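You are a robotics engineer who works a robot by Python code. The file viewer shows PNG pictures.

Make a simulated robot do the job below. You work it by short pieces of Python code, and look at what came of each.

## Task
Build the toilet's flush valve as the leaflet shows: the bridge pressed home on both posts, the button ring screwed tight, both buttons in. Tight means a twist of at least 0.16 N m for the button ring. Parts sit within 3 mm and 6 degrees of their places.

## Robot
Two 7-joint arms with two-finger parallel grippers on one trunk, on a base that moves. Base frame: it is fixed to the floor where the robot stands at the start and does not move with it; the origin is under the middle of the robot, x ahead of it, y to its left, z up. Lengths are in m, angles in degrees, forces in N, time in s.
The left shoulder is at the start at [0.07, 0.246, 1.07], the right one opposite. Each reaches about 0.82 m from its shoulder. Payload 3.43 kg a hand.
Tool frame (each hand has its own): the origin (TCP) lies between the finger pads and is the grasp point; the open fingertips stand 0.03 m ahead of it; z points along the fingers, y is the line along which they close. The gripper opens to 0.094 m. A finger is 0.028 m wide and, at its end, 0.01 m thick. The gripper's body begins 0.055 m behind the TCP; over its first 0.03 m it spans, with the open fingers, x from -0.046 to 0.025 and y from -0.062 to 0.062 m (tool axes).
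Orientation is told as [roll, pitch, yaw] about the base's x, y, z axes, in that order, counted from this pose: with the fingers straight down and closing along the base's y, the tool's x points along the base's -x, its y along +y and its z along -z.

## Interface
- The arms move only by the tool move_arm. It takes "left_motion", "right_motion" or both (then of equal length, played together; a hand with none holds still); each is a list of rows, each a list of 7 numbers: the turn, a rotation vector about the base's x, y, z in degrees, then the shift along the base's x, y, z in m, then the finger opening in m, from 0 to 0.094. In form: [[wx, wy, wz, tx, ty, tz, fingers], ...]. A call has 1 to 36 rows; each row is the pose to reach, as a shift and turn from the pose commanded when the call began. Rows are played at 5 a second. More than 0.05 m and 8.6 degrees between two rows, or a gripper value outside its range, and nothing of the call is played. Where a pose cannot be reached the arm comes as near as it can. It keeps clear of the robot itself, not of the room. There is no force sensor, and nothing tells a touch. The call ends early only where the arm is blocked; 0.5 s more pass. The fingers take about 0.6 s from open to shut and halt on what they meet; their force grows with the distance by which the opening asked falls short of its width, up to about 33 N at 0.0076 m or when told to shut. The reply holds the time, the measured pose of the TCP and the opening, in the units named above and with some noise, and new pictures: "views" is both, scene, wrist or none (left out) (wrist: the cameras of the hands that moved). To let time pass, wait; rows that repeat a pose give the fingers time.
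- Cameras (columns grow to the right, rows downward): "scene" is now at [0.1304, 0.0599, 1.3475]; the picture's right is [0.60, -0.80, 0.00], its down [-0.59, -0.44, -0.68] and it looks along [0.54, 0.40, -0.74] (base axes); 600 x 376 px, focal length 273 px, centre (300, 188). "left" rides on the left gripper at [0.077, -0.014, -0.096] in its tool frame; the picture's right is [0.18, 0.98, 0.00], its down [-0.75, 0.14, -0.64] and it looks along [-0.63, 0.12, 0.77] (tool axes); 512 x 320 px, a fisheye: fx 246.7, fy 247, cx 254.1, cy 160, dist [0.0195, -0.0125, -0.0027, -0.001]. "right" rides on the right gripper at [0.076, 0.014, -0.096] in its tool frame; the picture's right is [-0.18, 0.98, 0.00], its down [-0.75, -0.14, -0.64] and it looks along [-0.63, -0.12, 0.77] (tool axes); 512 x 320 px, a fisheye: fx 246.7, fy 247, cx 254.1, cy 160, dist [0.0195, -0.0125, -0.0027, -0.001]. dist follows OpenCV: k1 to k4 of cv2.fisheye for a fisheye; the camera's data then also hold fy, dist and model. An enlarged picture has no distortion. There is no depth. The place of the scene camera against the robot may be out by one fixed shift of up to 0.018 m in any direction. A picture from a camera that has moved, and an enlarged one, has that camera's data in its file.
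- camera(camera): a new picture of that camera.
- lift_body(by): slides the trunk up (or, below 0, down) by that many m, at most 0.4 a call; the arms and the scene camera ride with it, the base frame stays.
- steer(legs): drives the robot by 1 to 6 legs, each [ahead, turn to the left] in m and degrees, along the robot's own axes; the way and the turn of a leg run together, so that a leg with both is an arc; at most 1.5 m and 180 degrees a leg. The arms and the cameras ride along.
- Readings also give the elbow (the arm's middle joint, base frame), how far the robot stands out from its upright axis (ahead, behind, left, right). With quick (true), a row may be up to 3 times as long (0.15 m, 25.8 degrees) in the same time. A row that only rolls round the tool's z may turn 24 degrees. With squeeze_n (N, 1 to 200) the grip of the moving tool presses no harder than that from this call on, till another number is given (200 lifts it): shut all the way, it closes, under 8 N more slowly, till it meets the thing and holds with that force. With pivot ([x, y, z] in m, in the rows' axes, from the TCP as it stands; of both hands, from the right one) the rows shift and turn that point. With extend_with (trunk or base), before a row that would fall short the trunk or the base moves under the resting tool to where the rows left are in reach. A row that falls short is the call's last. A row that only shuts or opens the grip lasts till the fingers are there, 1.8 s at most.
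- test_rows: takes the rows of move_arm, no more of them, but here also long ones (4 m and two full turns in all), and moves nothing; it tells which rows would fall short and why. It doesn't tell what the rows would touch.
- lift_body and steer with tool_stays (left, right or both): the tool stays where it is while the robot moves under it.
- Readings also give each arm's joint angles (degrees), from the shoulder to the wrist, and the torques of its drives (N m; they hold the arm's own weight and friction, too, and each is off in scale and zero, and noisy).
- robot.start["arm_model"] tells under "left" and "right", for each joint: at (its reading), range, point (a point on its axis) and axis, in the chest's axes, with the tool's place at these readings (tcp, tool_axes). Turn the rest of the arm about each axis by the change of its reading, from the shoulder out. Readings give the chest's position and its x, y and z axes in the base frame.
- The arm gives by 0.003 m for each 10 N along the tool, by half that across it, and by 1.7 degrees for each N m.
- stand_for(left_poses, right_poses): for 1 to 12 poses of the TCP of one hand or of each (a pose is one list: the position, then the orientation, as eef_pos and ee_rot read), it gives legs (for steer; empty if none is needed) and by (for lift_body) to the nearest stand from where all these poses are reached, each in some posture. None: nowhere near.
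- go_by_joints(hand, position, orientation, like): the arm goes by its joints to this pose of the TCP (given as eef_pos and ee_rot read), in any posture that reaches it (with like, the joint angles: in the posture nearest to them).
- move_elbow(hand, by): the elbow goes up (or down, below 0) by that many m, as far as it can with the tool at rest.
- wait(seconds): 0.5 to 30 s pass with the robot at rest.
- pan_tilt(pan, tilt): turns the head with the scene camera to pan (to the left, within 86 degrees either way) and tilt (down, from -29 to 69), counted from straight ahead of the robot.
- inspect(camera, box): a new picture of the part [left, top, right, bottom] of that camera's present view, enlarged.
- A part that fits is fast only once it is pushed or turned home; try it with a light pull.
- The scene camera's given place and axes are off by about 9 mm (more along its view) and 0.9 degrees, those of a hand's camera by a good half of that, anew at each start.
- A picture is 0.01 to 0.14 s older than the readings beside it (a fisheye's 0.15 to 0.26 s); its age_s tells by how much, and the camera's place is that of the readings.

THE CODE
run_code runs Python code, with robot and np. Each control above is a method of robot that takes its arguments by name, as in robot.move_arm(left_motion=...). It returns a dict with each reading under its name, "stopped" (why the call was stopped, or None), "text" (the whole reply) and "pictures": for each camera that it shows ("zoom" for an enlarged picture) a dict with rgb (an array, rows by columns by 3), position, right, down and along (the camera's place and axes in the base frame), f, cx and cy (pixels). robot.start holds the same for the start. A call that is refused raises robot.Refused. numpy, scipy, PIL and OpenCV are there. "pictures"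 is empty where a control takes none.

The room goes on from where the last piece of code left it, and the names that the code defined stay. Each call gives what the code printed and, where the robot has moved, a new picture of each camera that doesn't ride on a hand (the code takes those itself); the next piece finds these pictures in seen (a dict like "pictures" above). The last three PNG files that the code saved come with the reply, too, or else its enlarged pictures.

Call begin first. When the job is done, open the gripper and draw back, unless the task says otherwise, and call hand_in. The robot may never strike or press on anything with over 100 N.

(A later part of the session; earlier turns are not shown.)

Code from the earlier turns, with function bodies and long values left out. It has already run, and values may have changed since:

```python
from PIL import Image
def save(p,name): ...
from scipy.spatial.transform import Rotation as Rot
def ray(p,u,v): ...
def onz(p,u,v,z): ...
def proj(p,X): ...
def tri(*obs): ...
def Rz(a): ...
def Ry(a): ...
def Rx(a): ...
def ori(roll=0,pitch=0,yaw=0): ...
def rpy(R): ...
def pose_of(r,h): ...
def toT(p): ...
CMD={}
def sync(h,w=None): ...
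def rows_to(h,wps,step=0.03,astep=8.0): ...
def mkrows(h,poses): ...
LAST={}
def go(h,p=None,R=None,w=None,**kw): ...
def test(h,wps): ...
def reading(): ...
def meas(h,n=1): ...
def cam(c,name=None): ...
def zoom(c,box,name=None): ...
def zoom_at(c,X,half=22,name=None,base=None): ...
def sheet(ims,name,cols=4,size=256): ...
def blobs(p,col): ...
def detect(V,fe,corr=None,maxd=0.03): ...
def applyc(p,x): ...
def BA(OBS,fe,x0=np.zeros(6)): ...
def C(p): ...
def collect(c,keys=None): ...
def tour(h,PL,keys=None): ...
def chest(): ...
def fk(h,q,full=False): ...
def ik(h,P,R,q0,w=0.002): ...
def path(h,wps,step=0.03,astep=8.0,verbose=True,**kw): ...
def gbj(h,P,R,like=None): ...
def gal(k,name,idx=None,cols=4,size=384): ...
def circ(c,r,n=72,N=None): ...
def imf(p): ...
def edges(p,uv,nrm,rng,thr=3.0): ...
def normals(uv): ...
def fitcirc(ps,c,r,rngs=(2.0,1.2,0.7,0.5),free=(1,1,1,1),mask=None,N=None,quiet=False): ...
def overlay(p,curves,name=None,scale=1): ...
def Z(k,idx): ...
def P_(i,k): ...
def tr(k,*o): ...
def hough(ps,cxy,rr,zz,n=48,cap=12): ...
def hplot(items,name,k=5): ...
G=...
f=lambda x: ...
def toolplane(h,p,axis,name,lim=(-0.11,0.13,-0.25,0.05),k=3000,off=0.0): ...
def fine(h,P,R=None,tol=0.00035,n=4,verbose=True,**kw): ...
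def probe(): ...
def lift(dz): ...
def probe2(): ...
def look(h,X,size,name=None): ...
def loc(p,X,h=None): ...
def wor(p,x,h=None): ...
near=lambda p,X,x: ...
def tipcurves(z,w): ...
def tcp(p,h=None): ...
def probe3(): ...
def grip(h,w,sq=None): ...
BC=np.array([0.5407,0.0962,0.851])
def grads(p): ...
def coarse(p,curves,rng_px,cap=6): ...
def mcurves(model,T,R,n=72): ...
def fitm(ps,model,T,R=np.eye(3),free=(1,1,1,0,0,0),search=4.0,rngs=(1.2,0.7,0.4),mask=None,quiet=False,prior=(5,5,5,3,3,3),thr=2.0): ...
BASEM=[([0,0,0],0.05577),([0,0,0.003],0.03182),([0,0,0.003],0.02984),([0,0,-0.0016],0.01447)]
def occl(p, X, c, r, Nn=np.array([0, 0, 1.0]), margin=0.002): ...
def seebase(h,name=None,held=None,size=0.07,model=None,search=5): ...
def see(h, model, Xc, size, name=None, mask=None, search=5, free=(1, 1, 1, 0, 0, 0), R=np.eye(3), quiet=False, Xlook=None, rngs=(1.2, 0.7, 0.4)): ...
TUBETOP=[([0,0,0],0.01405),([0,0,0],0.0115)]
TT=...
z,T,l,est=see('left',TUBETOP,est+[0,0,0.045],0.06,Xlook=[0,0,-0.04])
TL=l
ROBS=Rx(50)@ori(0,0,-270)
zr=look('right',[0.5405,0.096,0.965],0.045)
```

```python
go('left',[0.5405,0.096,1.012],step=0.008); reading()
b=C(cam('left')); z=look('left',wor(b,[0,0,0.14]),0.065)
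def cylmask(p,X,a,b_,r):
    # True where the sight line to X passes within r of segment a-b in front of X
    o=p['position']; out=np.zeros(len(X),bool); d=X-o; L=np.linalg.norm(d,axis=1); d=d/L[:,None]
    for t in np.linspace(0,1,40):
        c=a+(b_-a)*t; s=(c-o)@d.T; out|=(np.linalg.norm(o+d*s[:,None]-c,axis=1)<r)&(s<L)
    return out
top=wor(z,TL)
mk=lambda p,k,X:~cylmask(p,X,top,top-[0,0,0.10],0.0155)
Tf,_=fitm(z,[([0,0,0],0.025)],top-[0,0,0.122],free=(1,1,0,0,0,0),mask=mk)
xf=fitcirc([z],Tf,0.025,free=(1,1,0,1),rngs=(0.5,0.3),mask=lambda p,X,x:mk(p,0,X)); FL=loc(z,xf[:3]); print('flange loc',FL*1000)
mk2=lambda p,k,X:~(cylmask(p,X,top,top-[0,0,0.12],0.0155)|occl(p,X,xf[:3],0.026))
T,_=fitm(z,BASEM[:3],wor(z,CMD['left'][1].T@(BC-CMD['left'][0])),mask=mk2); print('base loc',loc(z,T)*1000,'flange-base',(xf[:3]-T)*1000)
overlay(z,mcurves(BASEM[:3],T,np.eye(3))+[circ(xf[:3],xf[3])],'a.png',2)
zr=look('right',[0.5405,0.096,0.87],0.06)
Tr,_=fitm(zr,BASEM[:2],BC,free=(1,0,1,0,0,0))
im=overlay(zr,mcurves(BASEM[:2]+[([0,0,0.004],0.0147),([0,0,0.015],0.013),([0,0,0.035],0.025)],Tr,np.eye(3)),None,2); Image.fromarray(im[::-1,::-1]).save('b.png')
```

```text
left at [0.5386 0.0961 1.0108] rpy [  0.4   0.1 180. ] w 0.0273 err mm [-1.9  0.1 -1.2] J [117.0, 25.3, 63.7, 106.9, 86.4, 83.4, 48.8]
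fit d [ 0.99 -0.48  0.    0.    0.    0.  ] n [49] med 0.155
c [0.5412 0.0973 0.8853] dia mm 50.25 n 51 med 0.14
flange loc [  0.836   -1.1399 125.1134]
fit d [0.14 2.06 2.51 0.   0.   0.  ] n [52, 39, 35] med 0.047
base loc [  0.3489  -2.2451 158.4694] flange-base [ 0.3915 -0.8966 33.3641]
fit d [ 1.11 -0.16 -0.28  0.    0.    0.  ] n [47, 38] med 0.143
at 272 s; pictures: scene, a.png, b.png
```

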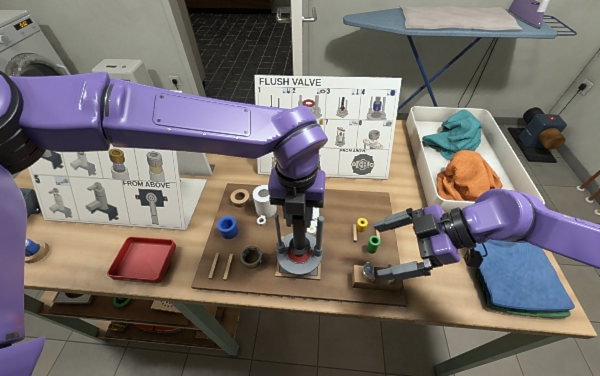

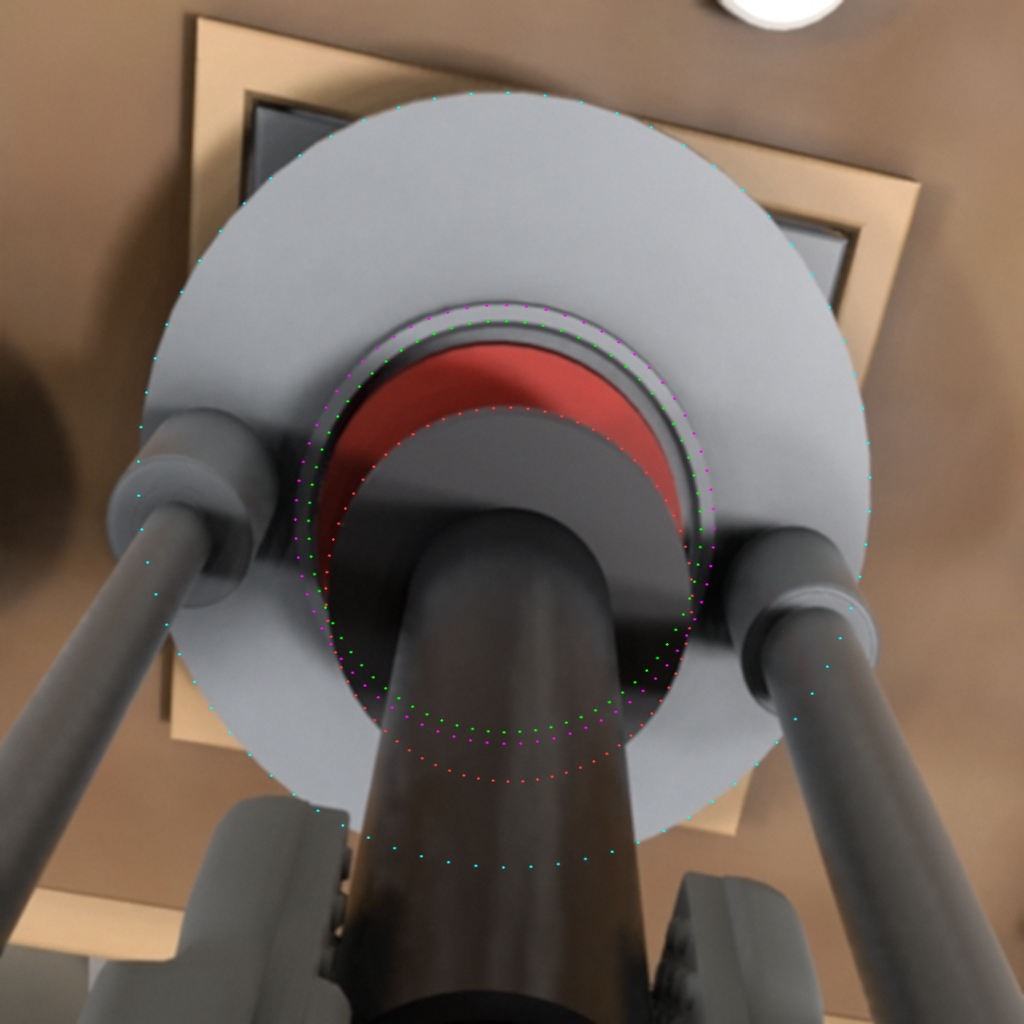

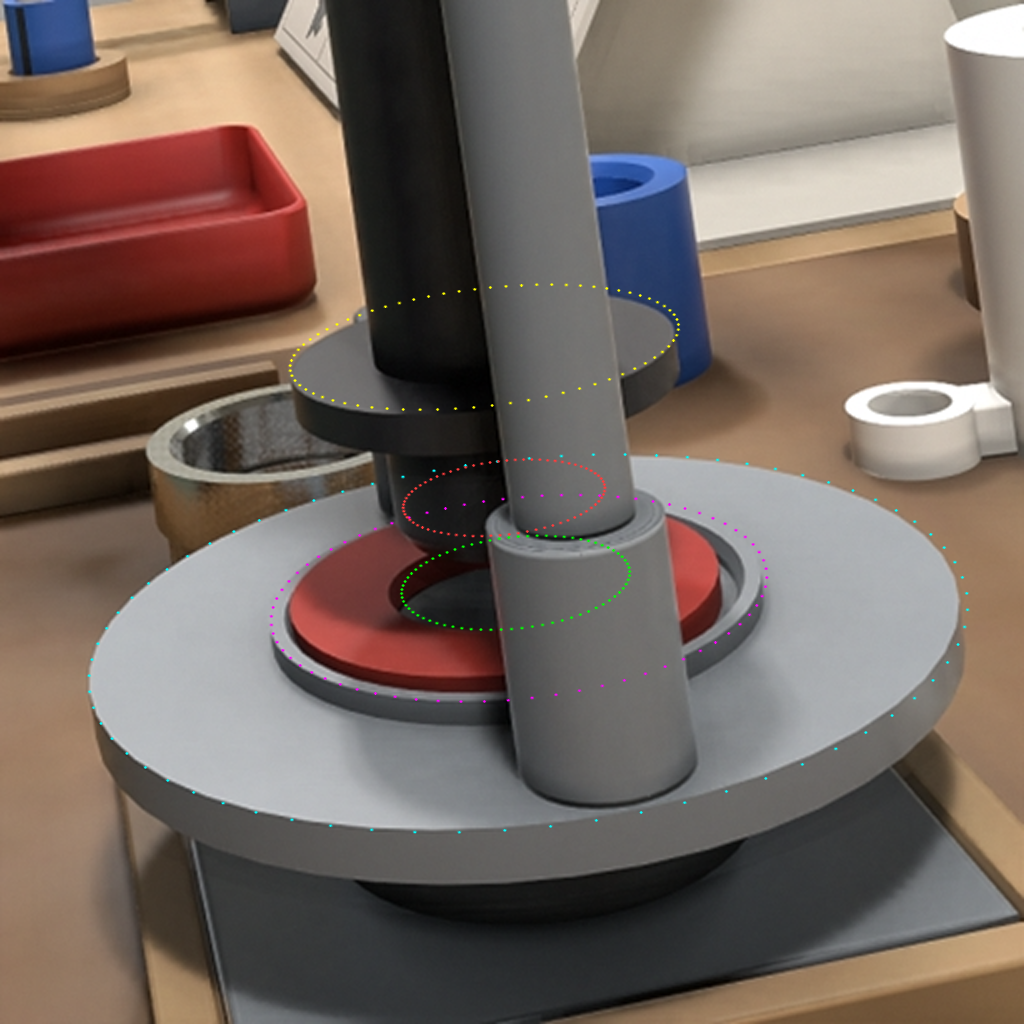

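```python
def rel_tube():
    reading(); b=C(cam('left')); X0=wor(b,CMD['left'][1].T@(np.array([0.5408,0.0978,0.8535])-CMD['left'][0])); z=look('left',X0,0.065)
    top=wor(z,TL); mk=lambda p,k,X:~cylmask(p,X,top,top-[0,0,0.10],0.0155)
    Tt=wor(z,FL); Tf,_=fitm(z,[([0,0,0],0.0251)],Tt,free=(1,1,0,0,0,0),mask=mk,search=0,quiet=True)
    mk2=lambda p,k,X:~(cylmask(p,X,top,top-[0,0,0.12],0.0155)|occl(p,X,Tf,0.026))
    T,_=fitm(z,BASEM[:2],X0,mask=mk2,quiet=True)
    print('cmd',CMD['left'][0],'flange-base',((Tf-T)*1000).round(2),'flange loc',(loc(z,Tf)*1000).round(2),'base z est %.4f'%(CMD['left'][0][2]-loc(z,T)[2]),LAST['r']['left_joint torques']); return z,Tf,T
for zc in (1.007,1.004,1.001,0.998,0.995,0.992):
    go('left',[0.5404,0.0971,zc],step=0.002,verbose=False); z,Tf,T=rel_tube()
    if CMD['left'][0][2]-loc(z,T)[2]<0.8518: print('held up'); break
zr=look('right',[0.5405,0.096,0.87],0.06); save({'rgb':zr['rgb'][::-1,::-1]},'b.png')
overlay(z,mcurves(BASEM[:2],T,np.eye(3))+[circ(Tf,0.0251)],'a.png',2)
```

```text
cmd [0.5404 0.0971 1.007 ] flange-base [ 0.85  0.21 29.34] flange loc [  0.96  -1.16 125.12] base z est 0.8525 [15.47, 1.13, 7.61, -3.27, 0.04, 0.09, 0.08]
cmd [0.5404 0.0971 1.004 ] flange-base [ 1.09 -0.02 25.52] flange loc [  0.91  -1.12 125.1 ] base z est 0.8534 [15.35, 1.51, 7.67, -3.27, 0.05, 0.05, 0.06]
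cmd [0.5404 0.0971 1.001 ] flange-base [ 0.57  0.17 23.64] flange loc [  0.84  -1.1  125.11] base z est 0.8523 [15.03, 1.1, 7.07, -3.15, -0.09, -0.17, 0.09]
cmd [0.5404 0.0971 0.998 ] flange-base [ 1.17 -0.02 19.91] flange loc [  0.96  -1.06 125.11] base z est 0.8530 [15.57, 1.33, 7.38, -3.04, 0.03, 0.07, 0.06]
cmd [0.5404 0.0971 0.995 ] flange-base [ 1.07 -0.04 16.58] flange loc [  0.89  -1.06 125.11] base z est 0.8533 [15.89, 1.49, 7.62, -3.13, 0.05, 0.03, 0.1]
cmd [0.5404 0.0971 0.992 ] flange-base [ 0.93  0.48 14.28] flange loc [  0.87  -0.97 125.1 ] base z est 0.8526 [15.71, 1.1, 7.39, -3.27, -0.04, 0.02, 0.08]
at 280 s; pictures: scene, b.png, a.png
```

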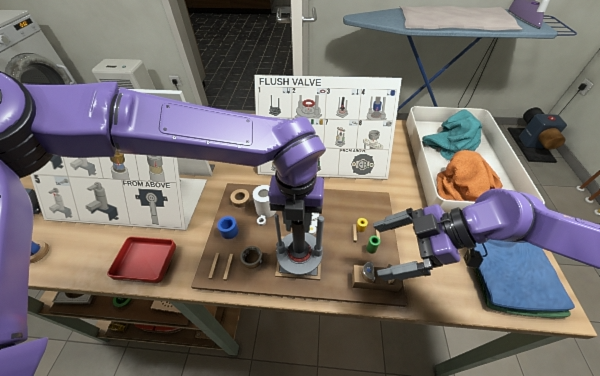

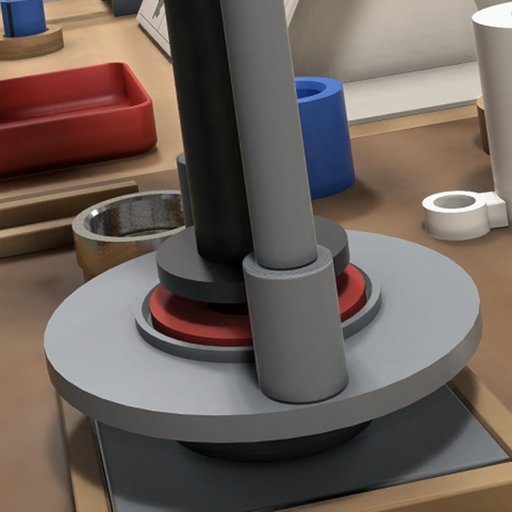

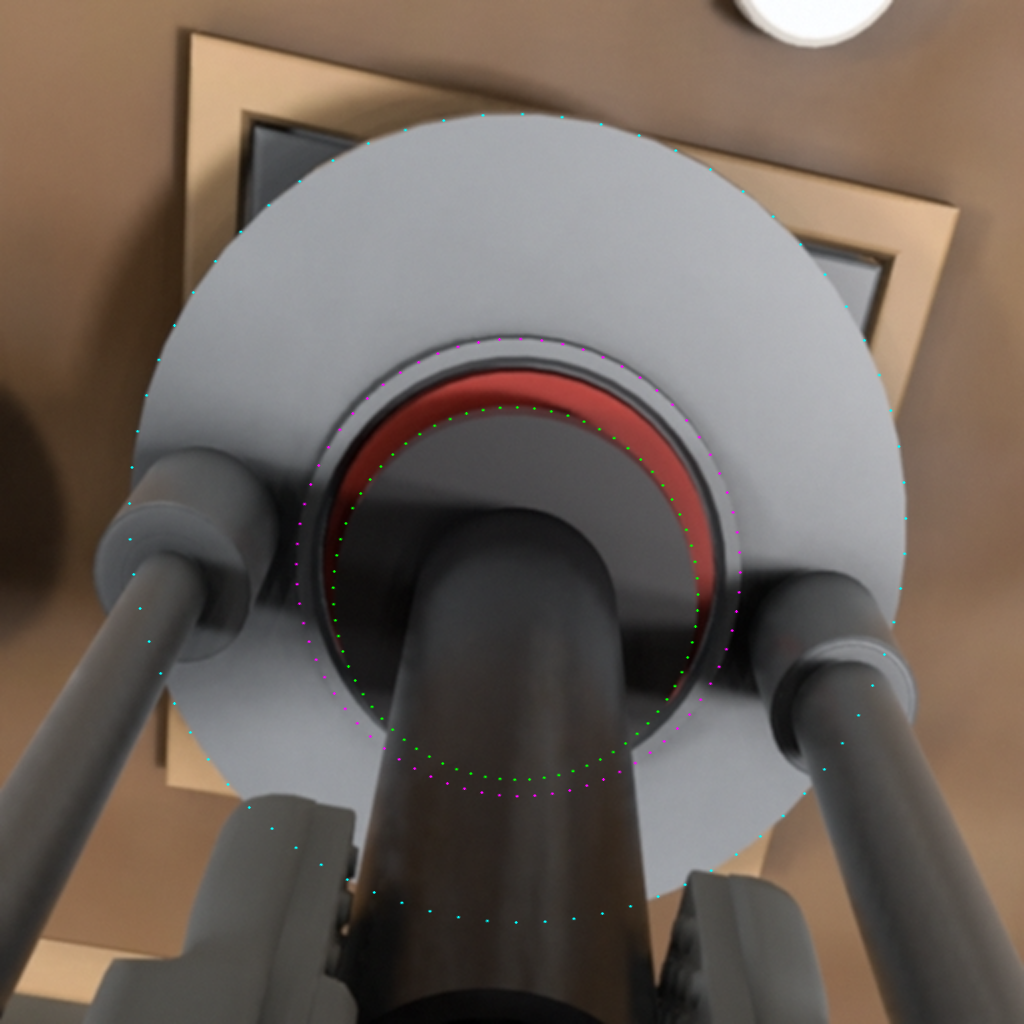

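```python
for zc in (0.989,0.9875,0.986,0.9845,0.983):
    go('left',[0.5400,0.0971,zc],step=0.002,verbose=False); z,Tf,T=rel_tube()
    if CMD['left'][0][2]-loc(z,T)[2]<0.8510: print('held up'); break
zr=look('right',[0.5405,0.096,0.86],0.045); save({'rgb':zr['rgb'][::-1,::-1]},'b.png')
```

```text
cmd [0.54   0.0971 0.989 ] flange-base [ 0.28  0.15 11.16] flange loc [  0.03  -0.95 125.1 ] base z est 0.8527 [15.66, 1.35, 7.63, -3.1, -0.03, 0.04, 0.08]
cmd [0.54   0.0971 0.9875] flange-base [-0.57 -0.01 10.  ] flange loc [  0.01  -1.   125.09] base z est 0.8524 [15.36, 1.24, 7.59, -3.02, 0.03, 0.04, 0.08]
cmd [0.54   0.0971 0.986 ] flange-base [-0.36  0.58  8.01] flange loc [  0.09  -0.9  125.1 ] base z est 0.8529 [15.42, 1.64, 7.54, -2.76, 0.0, 0.09, 0.12]
cmd [0.54   0.0971 0.9845] flange-base [0.03 0.19 7.55] flange loc [  0.34  -0.86 125.11] base z est 0.8518 [14.46, 1.4, 6.79, -2.61, 0.07, -0.07, 0.12]
cmd [0.54   0.0971 0.983 ] flange-base [0.01 0.21 7.63] flange loc [  0.32  -0.93 125.11] base z est 0.8503 [13.52, 0.67, 6.0, -2.28, 0.09, -0.11, 0.09]
held up
at 285 s; pictures: scene, b.png
```

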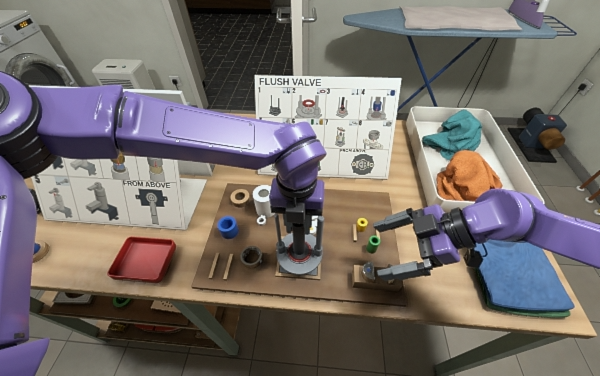

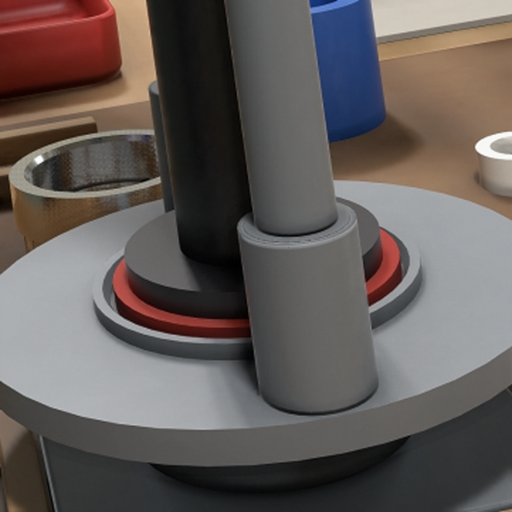

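```python
go('left',[0.5400,0.0971,0.985],verbose=False); grip('left',0.042)
go('left',[0.5400,0.0971,1.07],step=0.008,verbose=False)
RD1=ori(0,0,126)
go('left',[0.5400,0.0971,1.07],RD1,0.06,astep=6)
POSTS=[([0.0003,-0.045,0.15],0.00485),([-0.0003,0.045,0.15],0.0026)]
z,Tt,l,est=see('left',TUBETOP,[0.5402,0.097,0.983],0.075,Xlook=[0,0,-0.03])
mk2=lambda p,k,X:~(cylmask(p,X,Tt,Tt-[0,0,0.12],0.0155))
T,_=fitm(z,BASEM[:2],Tt-[0,0,0.131],mask=mk2); print('tube top - base',(Tt-T)*1000)
overlay(z,mcurves(BASEM[:2]+POSTS,T,np.eye(3))+mcurves(TUBETOP,Tt,np.eye(3)),'a.png',2)
zr=look('right',[0.5405,0.096,0.92],0.09); save({'rgb':zr['rgb'][::-1,::-1]},'b.png')
```

```text
left width 0.042
left at [0.5401 0.0971 1.0682] rpy [  0.1  -0.1 125.9] w 0.0603 err mm [ 0.1 -0.  -1.8] J [122.6, 26.0, 66.7, 105.1, 89.9, 91.0, -10.9]
fit d [-0.15  0.44 -1.58  0.    0.    0.  ] n [68, 72] med 0.029
cmd [0.54   0.0971 1.07  ] loc [-0.25 -0.24 88.59] est [0.54   0.0974 0.9814] tq [14.84, 1.54, 7.46, -3.88, 0.07, 0.05, 0.1]
fit d [ 0.09 -0.91  2.8   0.    0.    0.  ] n [51, 53] med 0.060
tube top - base [ -0.0875   0.9074 128.2032]
at 293 s; pictures: scene, a.png, b.png
```

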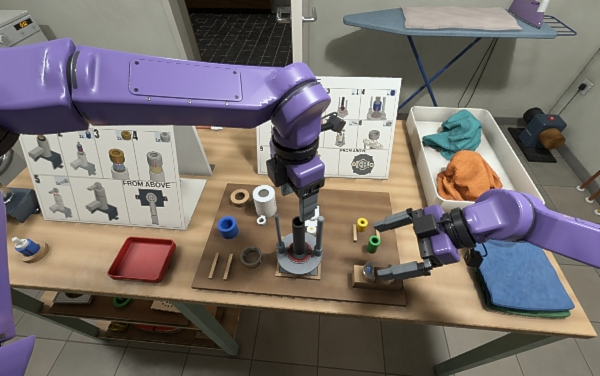

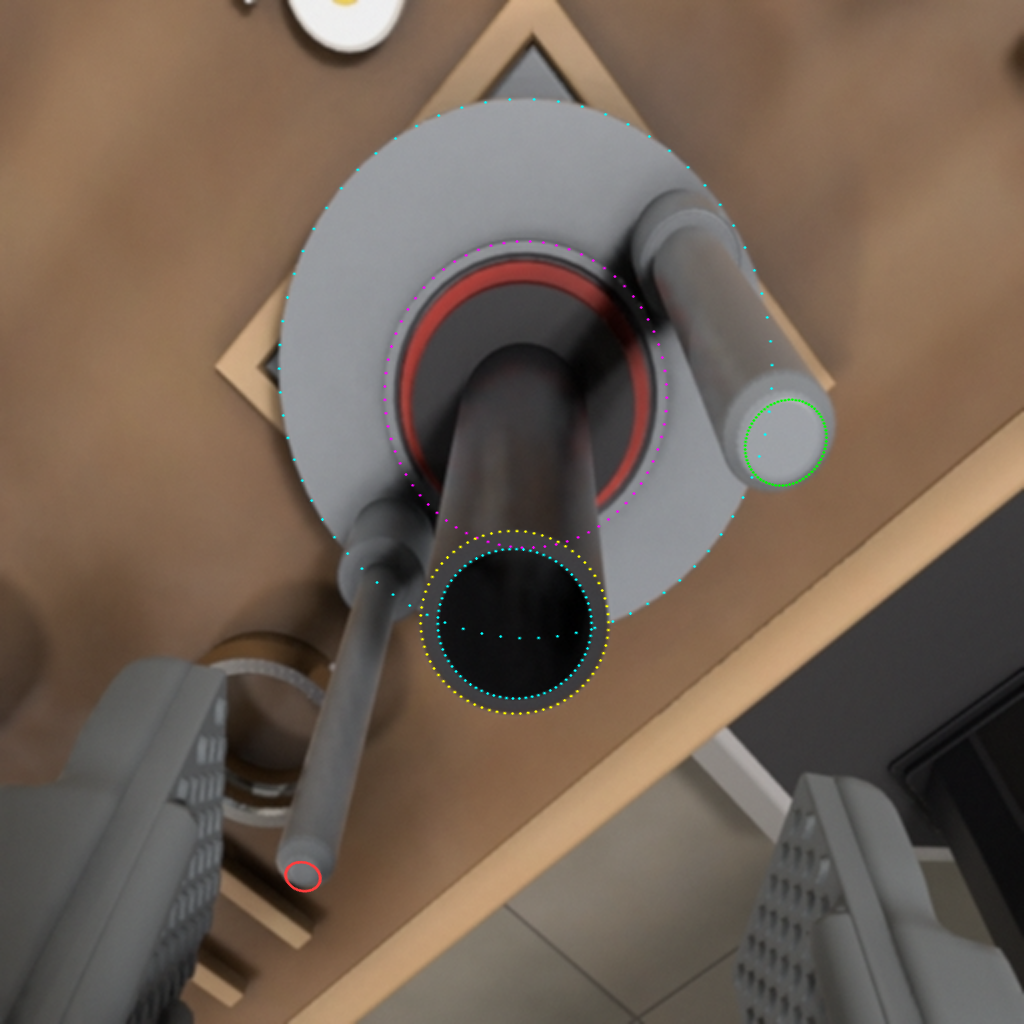

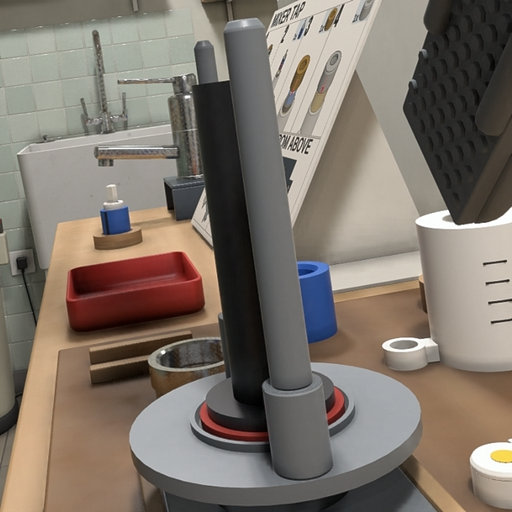

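```python
BLUE=[([0,0,0],0.0235),([0,0,0],0.0165)]
path('left',[([0.6001,0.2934,1.07],None,0.066),([0.6001,0.2934,0.93],None,None)],step=0.015)
z,T,l,est=see('left',BLUE,G['blue'],0.04,free=(1,1,0,0,0,0))
x1=fitcirc([z],T,0.0235,free=(1,1,0,1),rngs=(0.5,0.3)); x2=fitcirc([z],T,0.0165,free=(1,1,0,1),rngs=(0.5,0.3)); x3=fitcirc([z],T-[0,0,0.003],0.01475,free=(0,0,1,1),rngs=(0.5,0.3))
go('left',[est[0],est[1],0.898],step=0.008,verbose=False)
z,T,l,est2=see('left',BLUE,est,0.04,name='a.png',free=(1,1,0,0,0,0))
x1=fitcirc([z],T,0.0235,free=(1,1,0,1),rngs=(0.5,0.3)); x2=fitcirc([z],T,0.0165,free=(1,1,0,1),rngs=(0.5,0.3))
```

```text
left at [0.6001 0.2931 0.9298] rpy [  0.1   0.  125.8] w 0.066 err mm [ 0.  -0.3 -0.2] J [113.0, 48.6, 50.0, 102.7, 79.2, 77.3, -29.4]
fit d [1.46 0.26 0.   0.   0.   0.  ] n [72, 72] med 0.148
cmd [0.6001 0.2934 0.93  ] loc [ 0.64 -1.33 73.  ] est [0.6016 0.2937 0.857 ] tq [15.67, -0.79, 7.55, -2.16, 0.05, 0.06, 0.08]
c [0.6021 0.2936 0.8561] dia mm 47.15 n 72 med 0.01
c [0.6021 0.2935 0.8561] dia mm 33.43 n 72 med 0.01
c [0.6022 0.2935 0.8532] dia mm 29.33 n 72 med 0.02
fit d [-0.6  -0.95  0.    0.    0.    0.  ] n [72, 72] med 0.077
cmd [0.6016 0.2937 0.898 ] loc [ 0.42  1.05 41.01] est [0.601  0.2927 0.857 ] tq [15.74, -0.5, 7.67, -1.97, 0.07, 0.02, 0.06]
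c [0.6014 0.2941 0.8569] dia mm 46.97 n 72 med 0.03
c [0.6014 0.2941 0.8569] dia mm 33.29 n 72 med 0.02
at 300 s; pictures: scene, a.png
```

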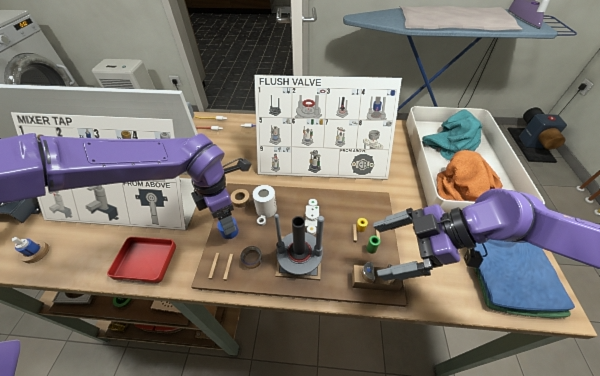

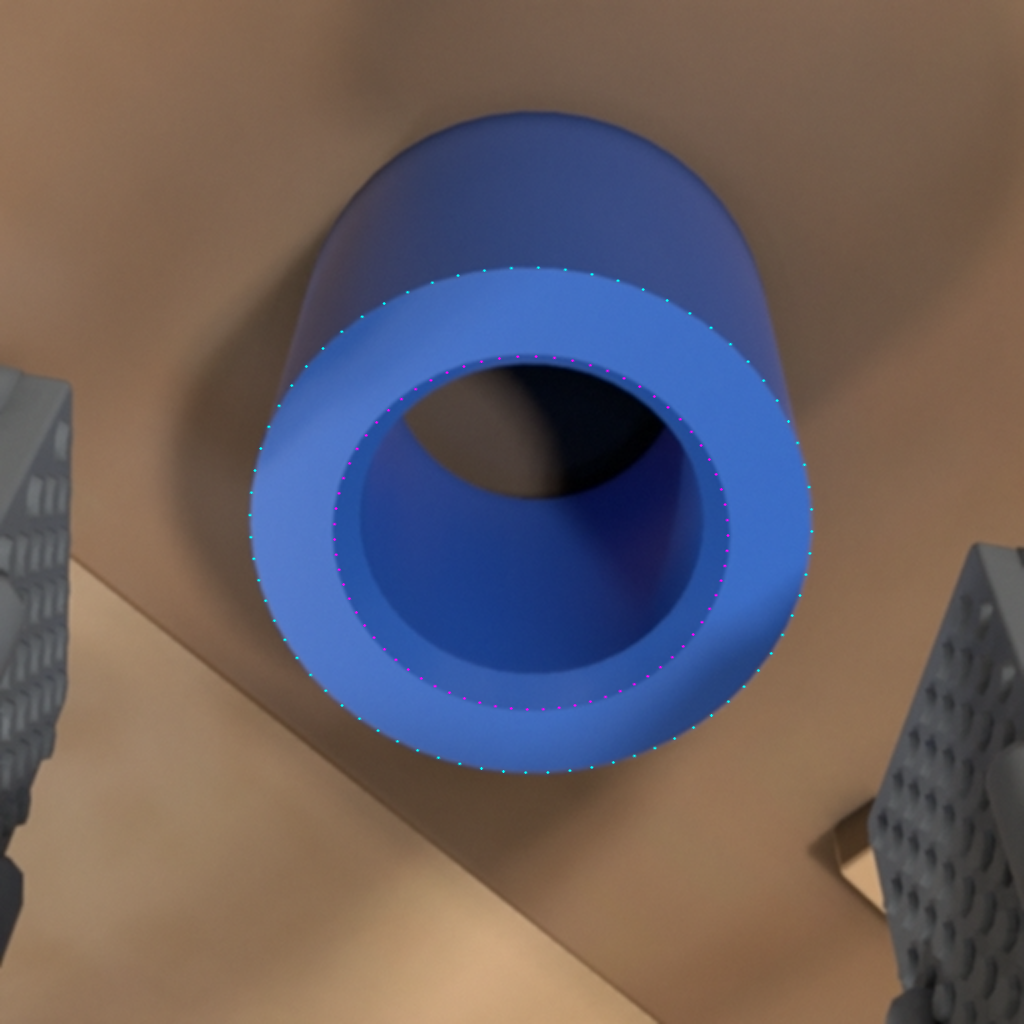

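```python
BLUE=[([0,0,0],0.0235),([0,0,0],0.01666),([0,0,-0.003],0.01464)]
CEN={'left':np.array([0.0,-0.0009,0]),'right':np.array([0.0,0.0005,0])}
def servo(h,model,est,want,size,tol=0.0006,n=4,step=0.005,**kw):
    want=np.array(want,float); est=np.array(est,float)
    for i in range(n):
        go(h,est-CMD[h][1]@want,step=step,verbose=False)
        z,T,l,e=see(h,model,est,size,quiet=True,**kw)
        if np.abs(l-want).max()<tol: break
        if np.linalg.norm(e-est)>0.005: raise RuntimeError('target is not where it was')
        est=e if i==0 else 0.35*est+0.65*e
    return z,T,l,e
z,T,l,est=servo('left',BLUE,est2,CEN['left']+[0,0,0.0205],0.04)
grip('left',0.053); grip('left',0.0,20)
go('left',CMD['left'][0]+[0,0,0.03],step=0.006)
z,T,BL,e=see('left',BLUE,est+[0,0,0.03],0.04,name='a.png')
_,Rb=fitm(z,BLUE,T,free=(1,1,1,1,1,0),search=0)
```

```text
cmd [0.6002 0.2922 0.8775] loc [-0.44 -0.96 20.27] est [0.6007 0.2931 0.8572] tq [15.92, -0.2, 7.29, -1.76, 0.05, 0.06, 0.07]
left width 0.0528
left width 0.0458
left at [0.6002 0.2902 0.9055] rpy [  0.2  -0.1 125.8] w 0.0458 err mm [-0.  -1.9 -2. ] J [110.0, 47.6, 49.7, 101.5, 78.6, 74.2, -27.7]
fit d [ 0.08 -0.25  0.15  0.    0.    0.  ] n [69, 69, 71] med 0.024
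cmd [0.6002 0.2922 0.9075] loc [-0.2  -0.88 20.12] est [0.6008 0.2929 0.8874] tq [15.34, -1.17, 7.57, -1.88, 0.03, 0.01, 0.06]
fit d [-0.    0.   -0.01  0.02 -0.03  0.  ] n [70, 69, 71] med 0.024
at 307 s; pictures: scene, a.png
```

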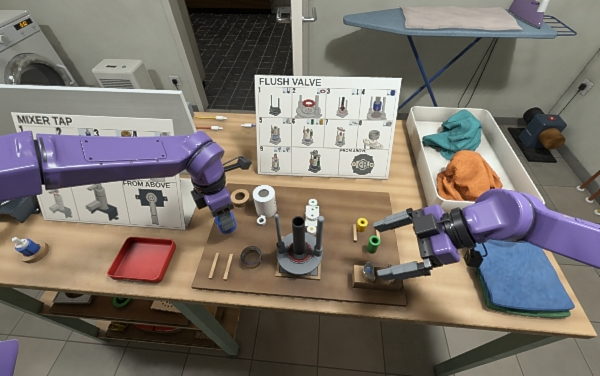

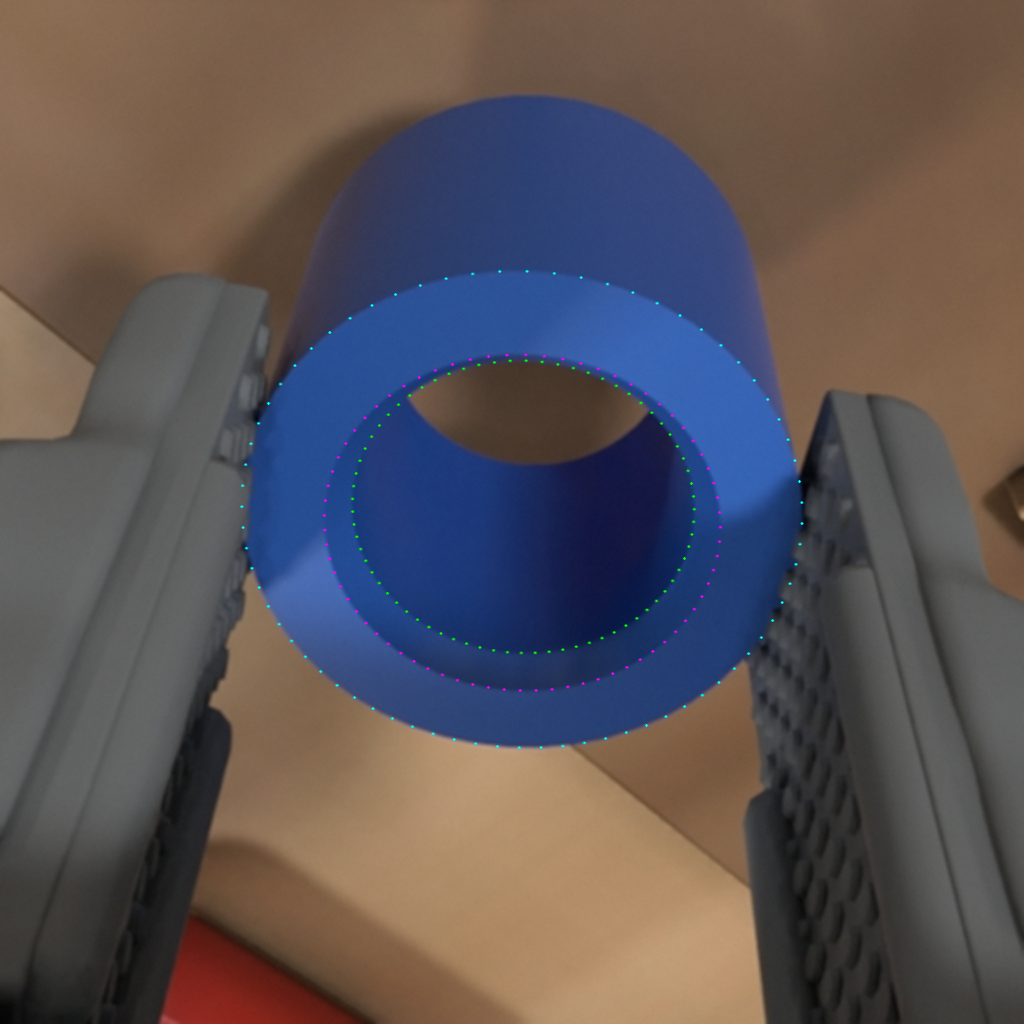

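```python
go('right',[0.465,-0.09,0.99],Rz(-10)@ROBS,verbose=False)
TTc=np.array([0.5400,0.0974,0.9814])
Pn=TTc-CMD['left'][1]@(BL*[1,1,0])
path('left',[([0.6002,0.2922,1.10],None,None),([Pn[0],Pn[1],1.10],None,None)],step=0.015)
def heldmask(l,r,hgt):
    def m(p,k,X):
        return ~(occl(p,X,wor(p,l),r,margin=0.001)|occl(p,X,wor(p,l+[0,0,hgt]),r,margin=0.001)|occl(p,X,wor(p,l+[0,0,hgt/2]),r,margin=0.001))
    return m
hm=heldmask(BL,0.0235,0.04)
z,Tt,l,est=see('left',TUBETOP,TTc,0.065,mask=hm,free=(1,1,0,0,0,0),search=0,rngs=(2,1.2,0.7,0.4))
Tp,_=fitm(z,[([0,0,0],0.00485)],Tt+[0.0004,-0.0459,0.0195],free=(1,1,0,0,0,0),search=3); print('thick - tube',(Tp-Tt)*1000)
overlay(z,mcurves(TUBETOP,Tt,np.eye(3))+[circ(Tp,0.00485)],'a.png',2)
def upright(p,name,scale=1,curves=None):
    im=overlay(p,curves or [],None,scale); Image.fromarray(im[::-1,::-1]).save(name)
zr=look('right',[0.5405,0.096,1.01],0.07); upright(zr,'b.png')
```

```text
left at [0.5389 0.0955 1.0989] rpy [  0.2  -0.1 125.8] w 0.0458 err mm [-0.5 -1.2 -1.1] J [126.1, 25.8, 67.4, 104.0, 92.5, 93.8, -13.5]
fit d [1.28 0.56 0.   0.   0.   0.  ] n [30, 29] med 0.050
cmd [0.5394 0.0967 1.1   ] loc [  0.09  -2.25 118.6 ] est [0.5413 0.098  0.9814] tq [14.34, 1.46, 7.03, -4.74, 0.03, 0.04, 0.09]
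fit d [-0.05  0.48  0.    0.    0.    0.  ] n [72] med 0.106
thick - tube [  0.352  -45.4231  19.5   ]
at 314 s; pictures: scene, a.png, b.png
```

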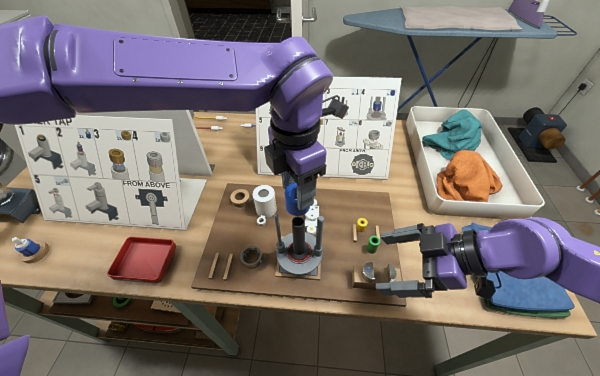

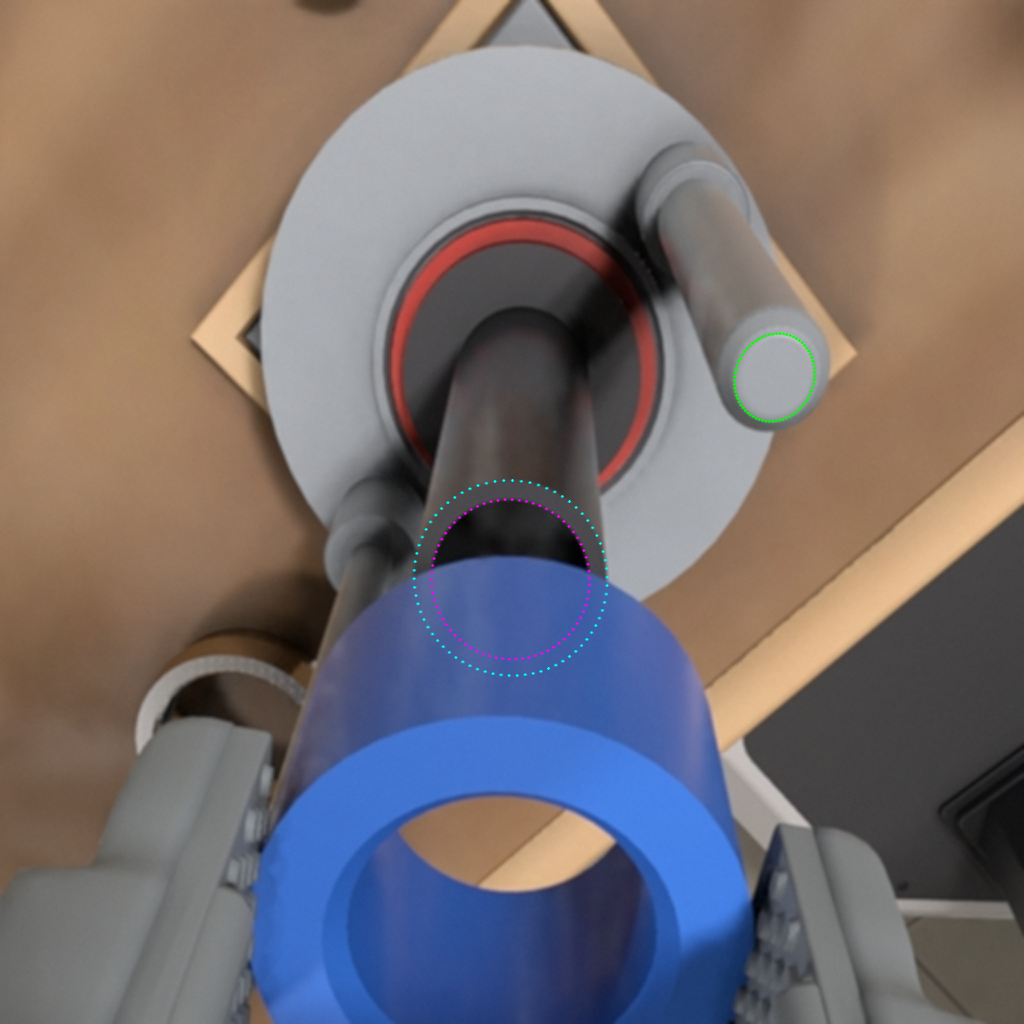

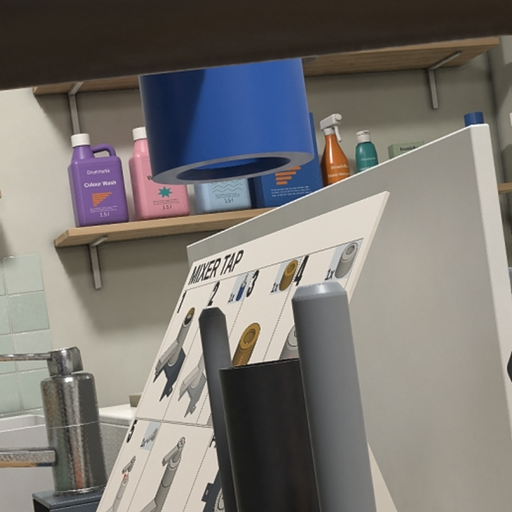

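```python
OFF=Tt-Tp
THK=[([0,0,0],0.00492),([0,0,-0.003],0.00688)]
def thick_ref(h,estc,size=0.025,name=None,free=(1,1,0,0,0,0)):
    return see(h,THK[:1],estc,size,quiet=True,search=3,free=free,name=name,rngs=(0.7,0.4))
tk=np.array([0.5405,0.0974,0.9814])-OFF
for i in range(4):
    Pn=tk+OFF-CMD['left'][1]@(BL*[1,1,0]); go('left',[Pn[0],Pn[1],1.046],step=0.008,verbose=False)
    z,T,l,e=thick_ref('left',tk,name='a.png')
    err=(wor(z,BL+[0,0,0.04])-(T+OFF))*1000; print('float bottom - tube top',err.round(2))
    if np.abs(err[:2]).max()<0.45: break
    tk=0.3*tk+0.7*e
zr=look('right',[0.5405,0.096,0.99],0.04); upright(zr,'b.png',2)
zs=C(zoom('scene',[270,185,330,245],'c.png'))
```

```text
cmd [0.5399 0.0967 1.046 ] loc [36.95 24.77 45.1 ] est [0.5416 0.0523 1.0009] tq [14.97, 1.75, 7.33, -3.89, 0.05, 0.05, 0.08]
float bottom - tube top [-0.65 -0.33  4.37]
cmd [0.5404 0.0969 1.046 ] loc [36.25 25.72 45.11] est [0.5409 0.0525 1.0009] tq [15.3, 1.43, 7.36, -3.79, 0.06, 0.03, 0.09]
float bottom - tube top [ 0.54 -0.31  4.44]
cmd [0.5401 0.0971 1.046 ] loc [37.42 25.38 45.11] est [0.5416 0.0519 1.0009] tq [15.04, 1.9, 7.54, -3.76, 0.04, 0.03, 0.08]
float bottom - tube top [-0.41  0.41  4.37]
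at 319 s; pictures: scene, a.png, b.png, c.png
```

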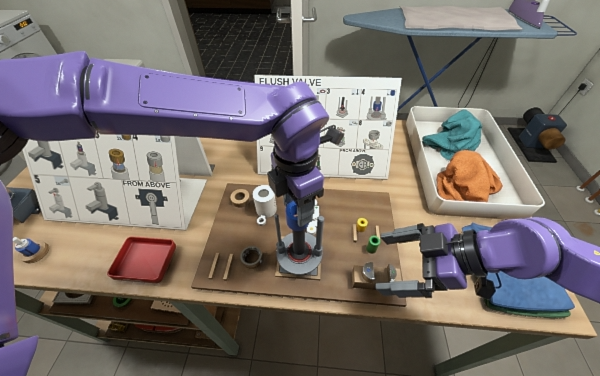

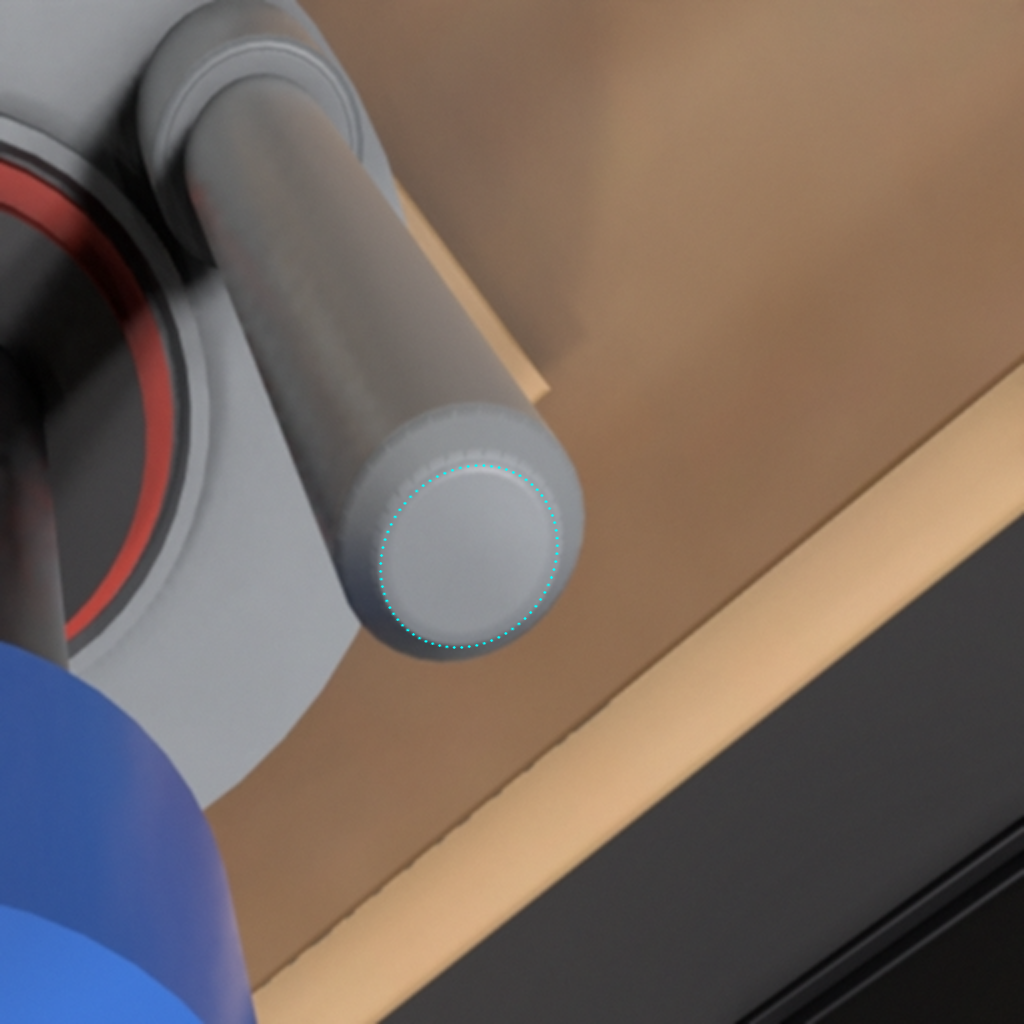

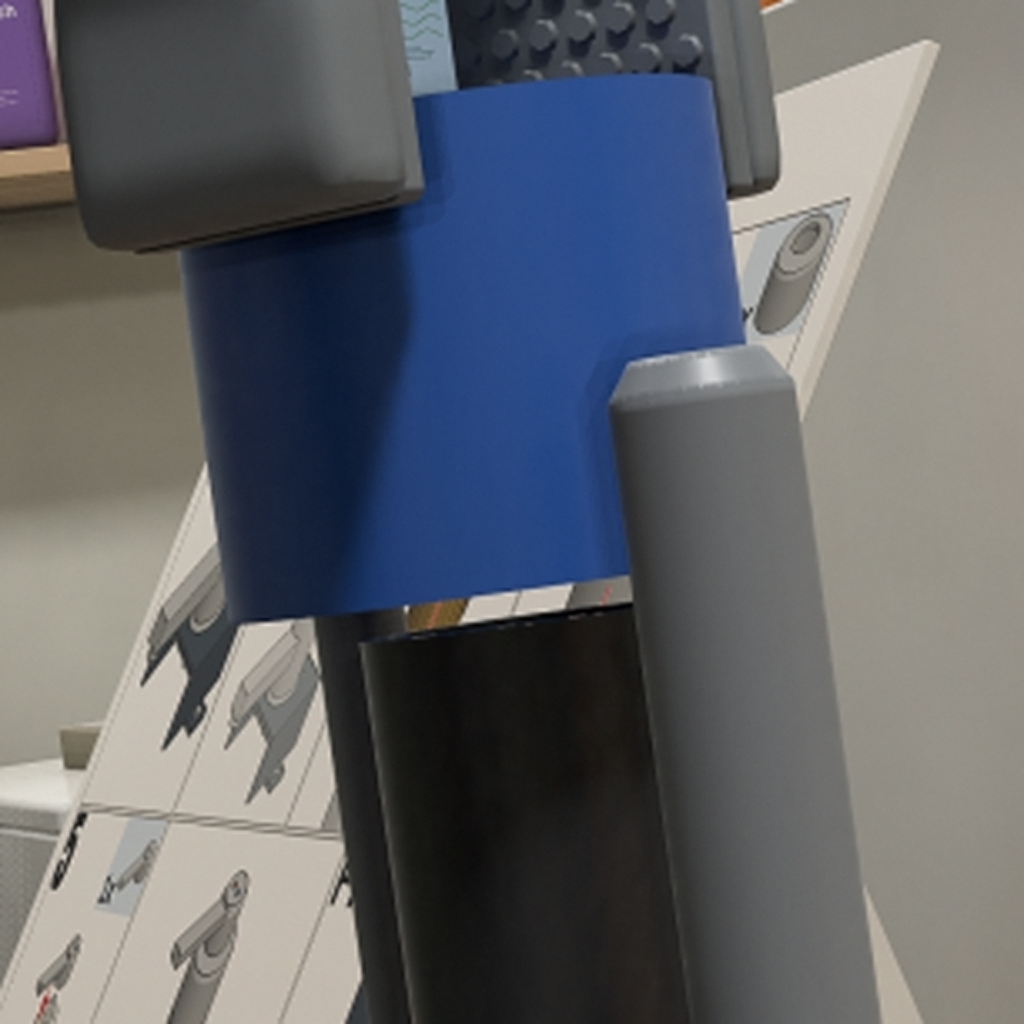

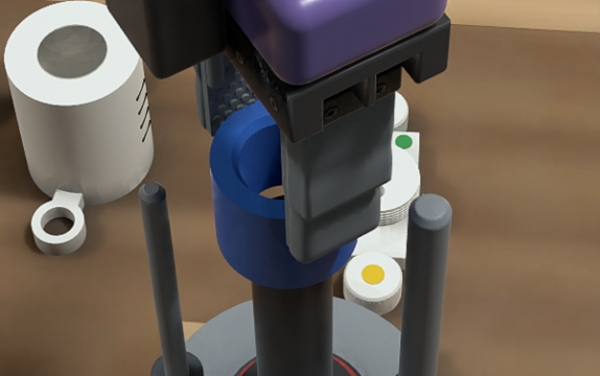

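```python
SIG=np.array([0.25,0.35,0.15,0.18,0.04,0.04,0.03])
def tq(h,n=2):
    return np.mean([reading()[h+'_joint torques'] for i in range(n)],0)
def jac(h):
    q=LAST['r'][h+'_joint angles']; P,R,pts,ax=fk(h,q,True); return np.cross(ax,P-pts),ax
def force(h,t0,t1=None):
    # force that the world puts on the tool
    if t1 is None: t1=tq(h)
    Jv,Jw=jac(h); A=np.hstack([Jv,Jw])/SIG[:,None]; reg=np.diag([1/30,1/30,1/30,1/0.3,1/0.3,1/0.3])
    w=np.linalg.lstsq(np.vstack([A,reg]),np.r_[-(t1-t0)/SIG,np.zeros(6)],rcond=None)[0]; return w
def descend(h,xy,zs,fmax=5.0,step=0.002,cb=None,t0=None):
    if t0 is None: t0=tq(h,3)
    for zc in zs:
        go(h,[xy[0],xy[1],zc],step=step,verbose=False); t1=tq(h); w=force(h,t0,t1)
        print('z %.4f F'%zc,w[:3].round(1),'M',w[3:].round(2),end=' ' if cb else '\n')
        if cb: cb()
        if w[2]>fmax or np.linalg.norm(w[:2])>2*fmax: print('held up'); return False
        if np.linalg.norm(w[:3])<1.5: t0=0.6*t0+0.4*t1
    return True
def slip_blue():
    b=C(cam('left')); X0=wor(b,BL); z=look('left',X0,0.04); T,R_=fitm(z,BLUE[:2],X0,free=(1,1,1,1,1,0),search=0,quiet=True)
    print('in hand',((loc(z,T)-BL)*1000).round(1),Rot.from_matrix(R_).as_rotvec(degrees=True)[:2].round(1))
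XYB=CMD['left'][0][:2]+[0.0006,0]
ok=descend('left',XYB,[1.043,1.041,1.039,1.037,1.034,1.030,1.025,1.018,1.01,1.0],cb=slip_blue)
zr=look('right',[0.5405,0.096,0.97],0.06); upright(zr,'b.png')
```

```text
z 1.0430 F [ 0.1 -0.  -0.6] M [-0.  0.  0.] in hand [-0.  0. -0.] [0. 0.]
z 1.0410 F [ 0.2 -0.4 -0.3] M [0.06 0.02 0.  ] in hand [-0.  0. -0.] [-0.  0.]
z 1.0390 F [ 0.8 -0.1  0.3] M [ 0.01  0.16 -0.01] in hand [-0.  0. -0.] [-0.1  0.1]
z 1.0370 F [ 0.  -0.2  0.1] M [0.03 0.01 0.01] in hand [ 0.   0.  -0.1] [-0.2  0.1]
z 1.0340 F [ 0.2 -0.3  0. ] M [ 0.07  0.02 -0.  ] in hand [-0.  0. -0.] [-0.  0.]
z 1.0300 F [-0.3  0.7  0.2] M [-0.12 -0.05  0.03] in hand [ 0.   0.  -0.1] [-0.  -0.1]
z 1.0250 F [ 0.7 -0.5 -0.5] M [ 0.05  0.14 -0.  ] in hand [-0.  0. -0.] [-0.1  0.1]
z 1.0180 F [ 0.7 -0.4 -0.3] M [ 0.08  0.13 -0.01] in hand [-0.  0. -0.] [-0.1 -0. ]
z 1.0100 F [ 0.4 -0.2  0.2] M [0.01 0.07 0.  ] in hand [-0.  0. -0.] [-0. -0.]
z 1.0000 F [ 0.9 -0.4 -0.1] M [0.09 0.16 0.  ] in hand [-0.  0.  0.] [-0.1  0.1]
at 339 s; pictures: scene, b.png
```

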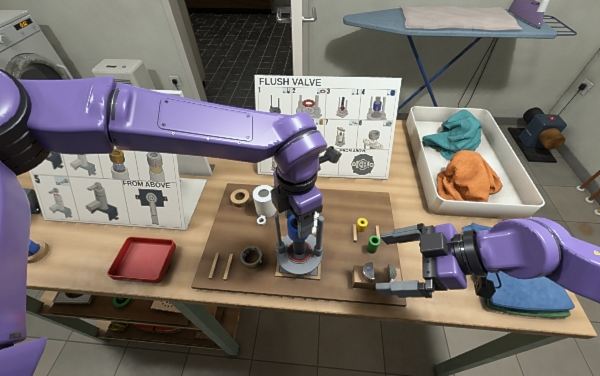

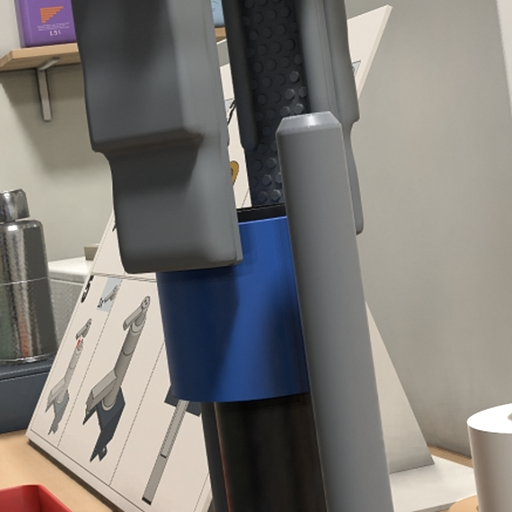

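```python
ok=descend('left',XYB,[0.985,0.97,0.96,0.952,0.947,0.943,0.939,0.935,0.932,0.930],step=0.003)
slip_blue()
zr=look('right',[0.5405,0.096,0.93],0.085); upright(zr,'b.png',2)
```

```text
z 0.9850 F [ 0.5 -0.6 -0.4] M [ 0.09  0.11 -0.  ]
z 0.9700 F [ 0.7 -0.7 -0.5] M [0.07 0.16 0.01]
z 0.9600 F [ 1.4 -0.5 -0.1] M [ 0.1   0.26 -0.02]
z 0.9520 F [ 0.9 -0.8 -0.4] M [0.13 0.19 0.01]
z 0.9470 F [ 0.7 -0.2 -0. ] M [ 0.09  0.13 -0.02]
z 0.9430 F [ 0.8 -0.1  0.3] M [-0.    0.17  0.02]
z 0.9390 F [ 0.5 -0.9 -0.5] M [ 0.14  0.09 -0.  ]
z 0.9350 F [0.  0.5 0. ] M [-0.09  0.02  0.  ]
z 0.9320 F [ 0.6 -0.2 -0.2] M [ 0.05  0.1  -0.01]
z 0.9300 F [0.  0.3 0.2] M [-0.06  0.01 -0.  ]
in hand [-0.1  0.   0.1] [0.2 0.2]
at 361 s; pictures: scene, b.png
```

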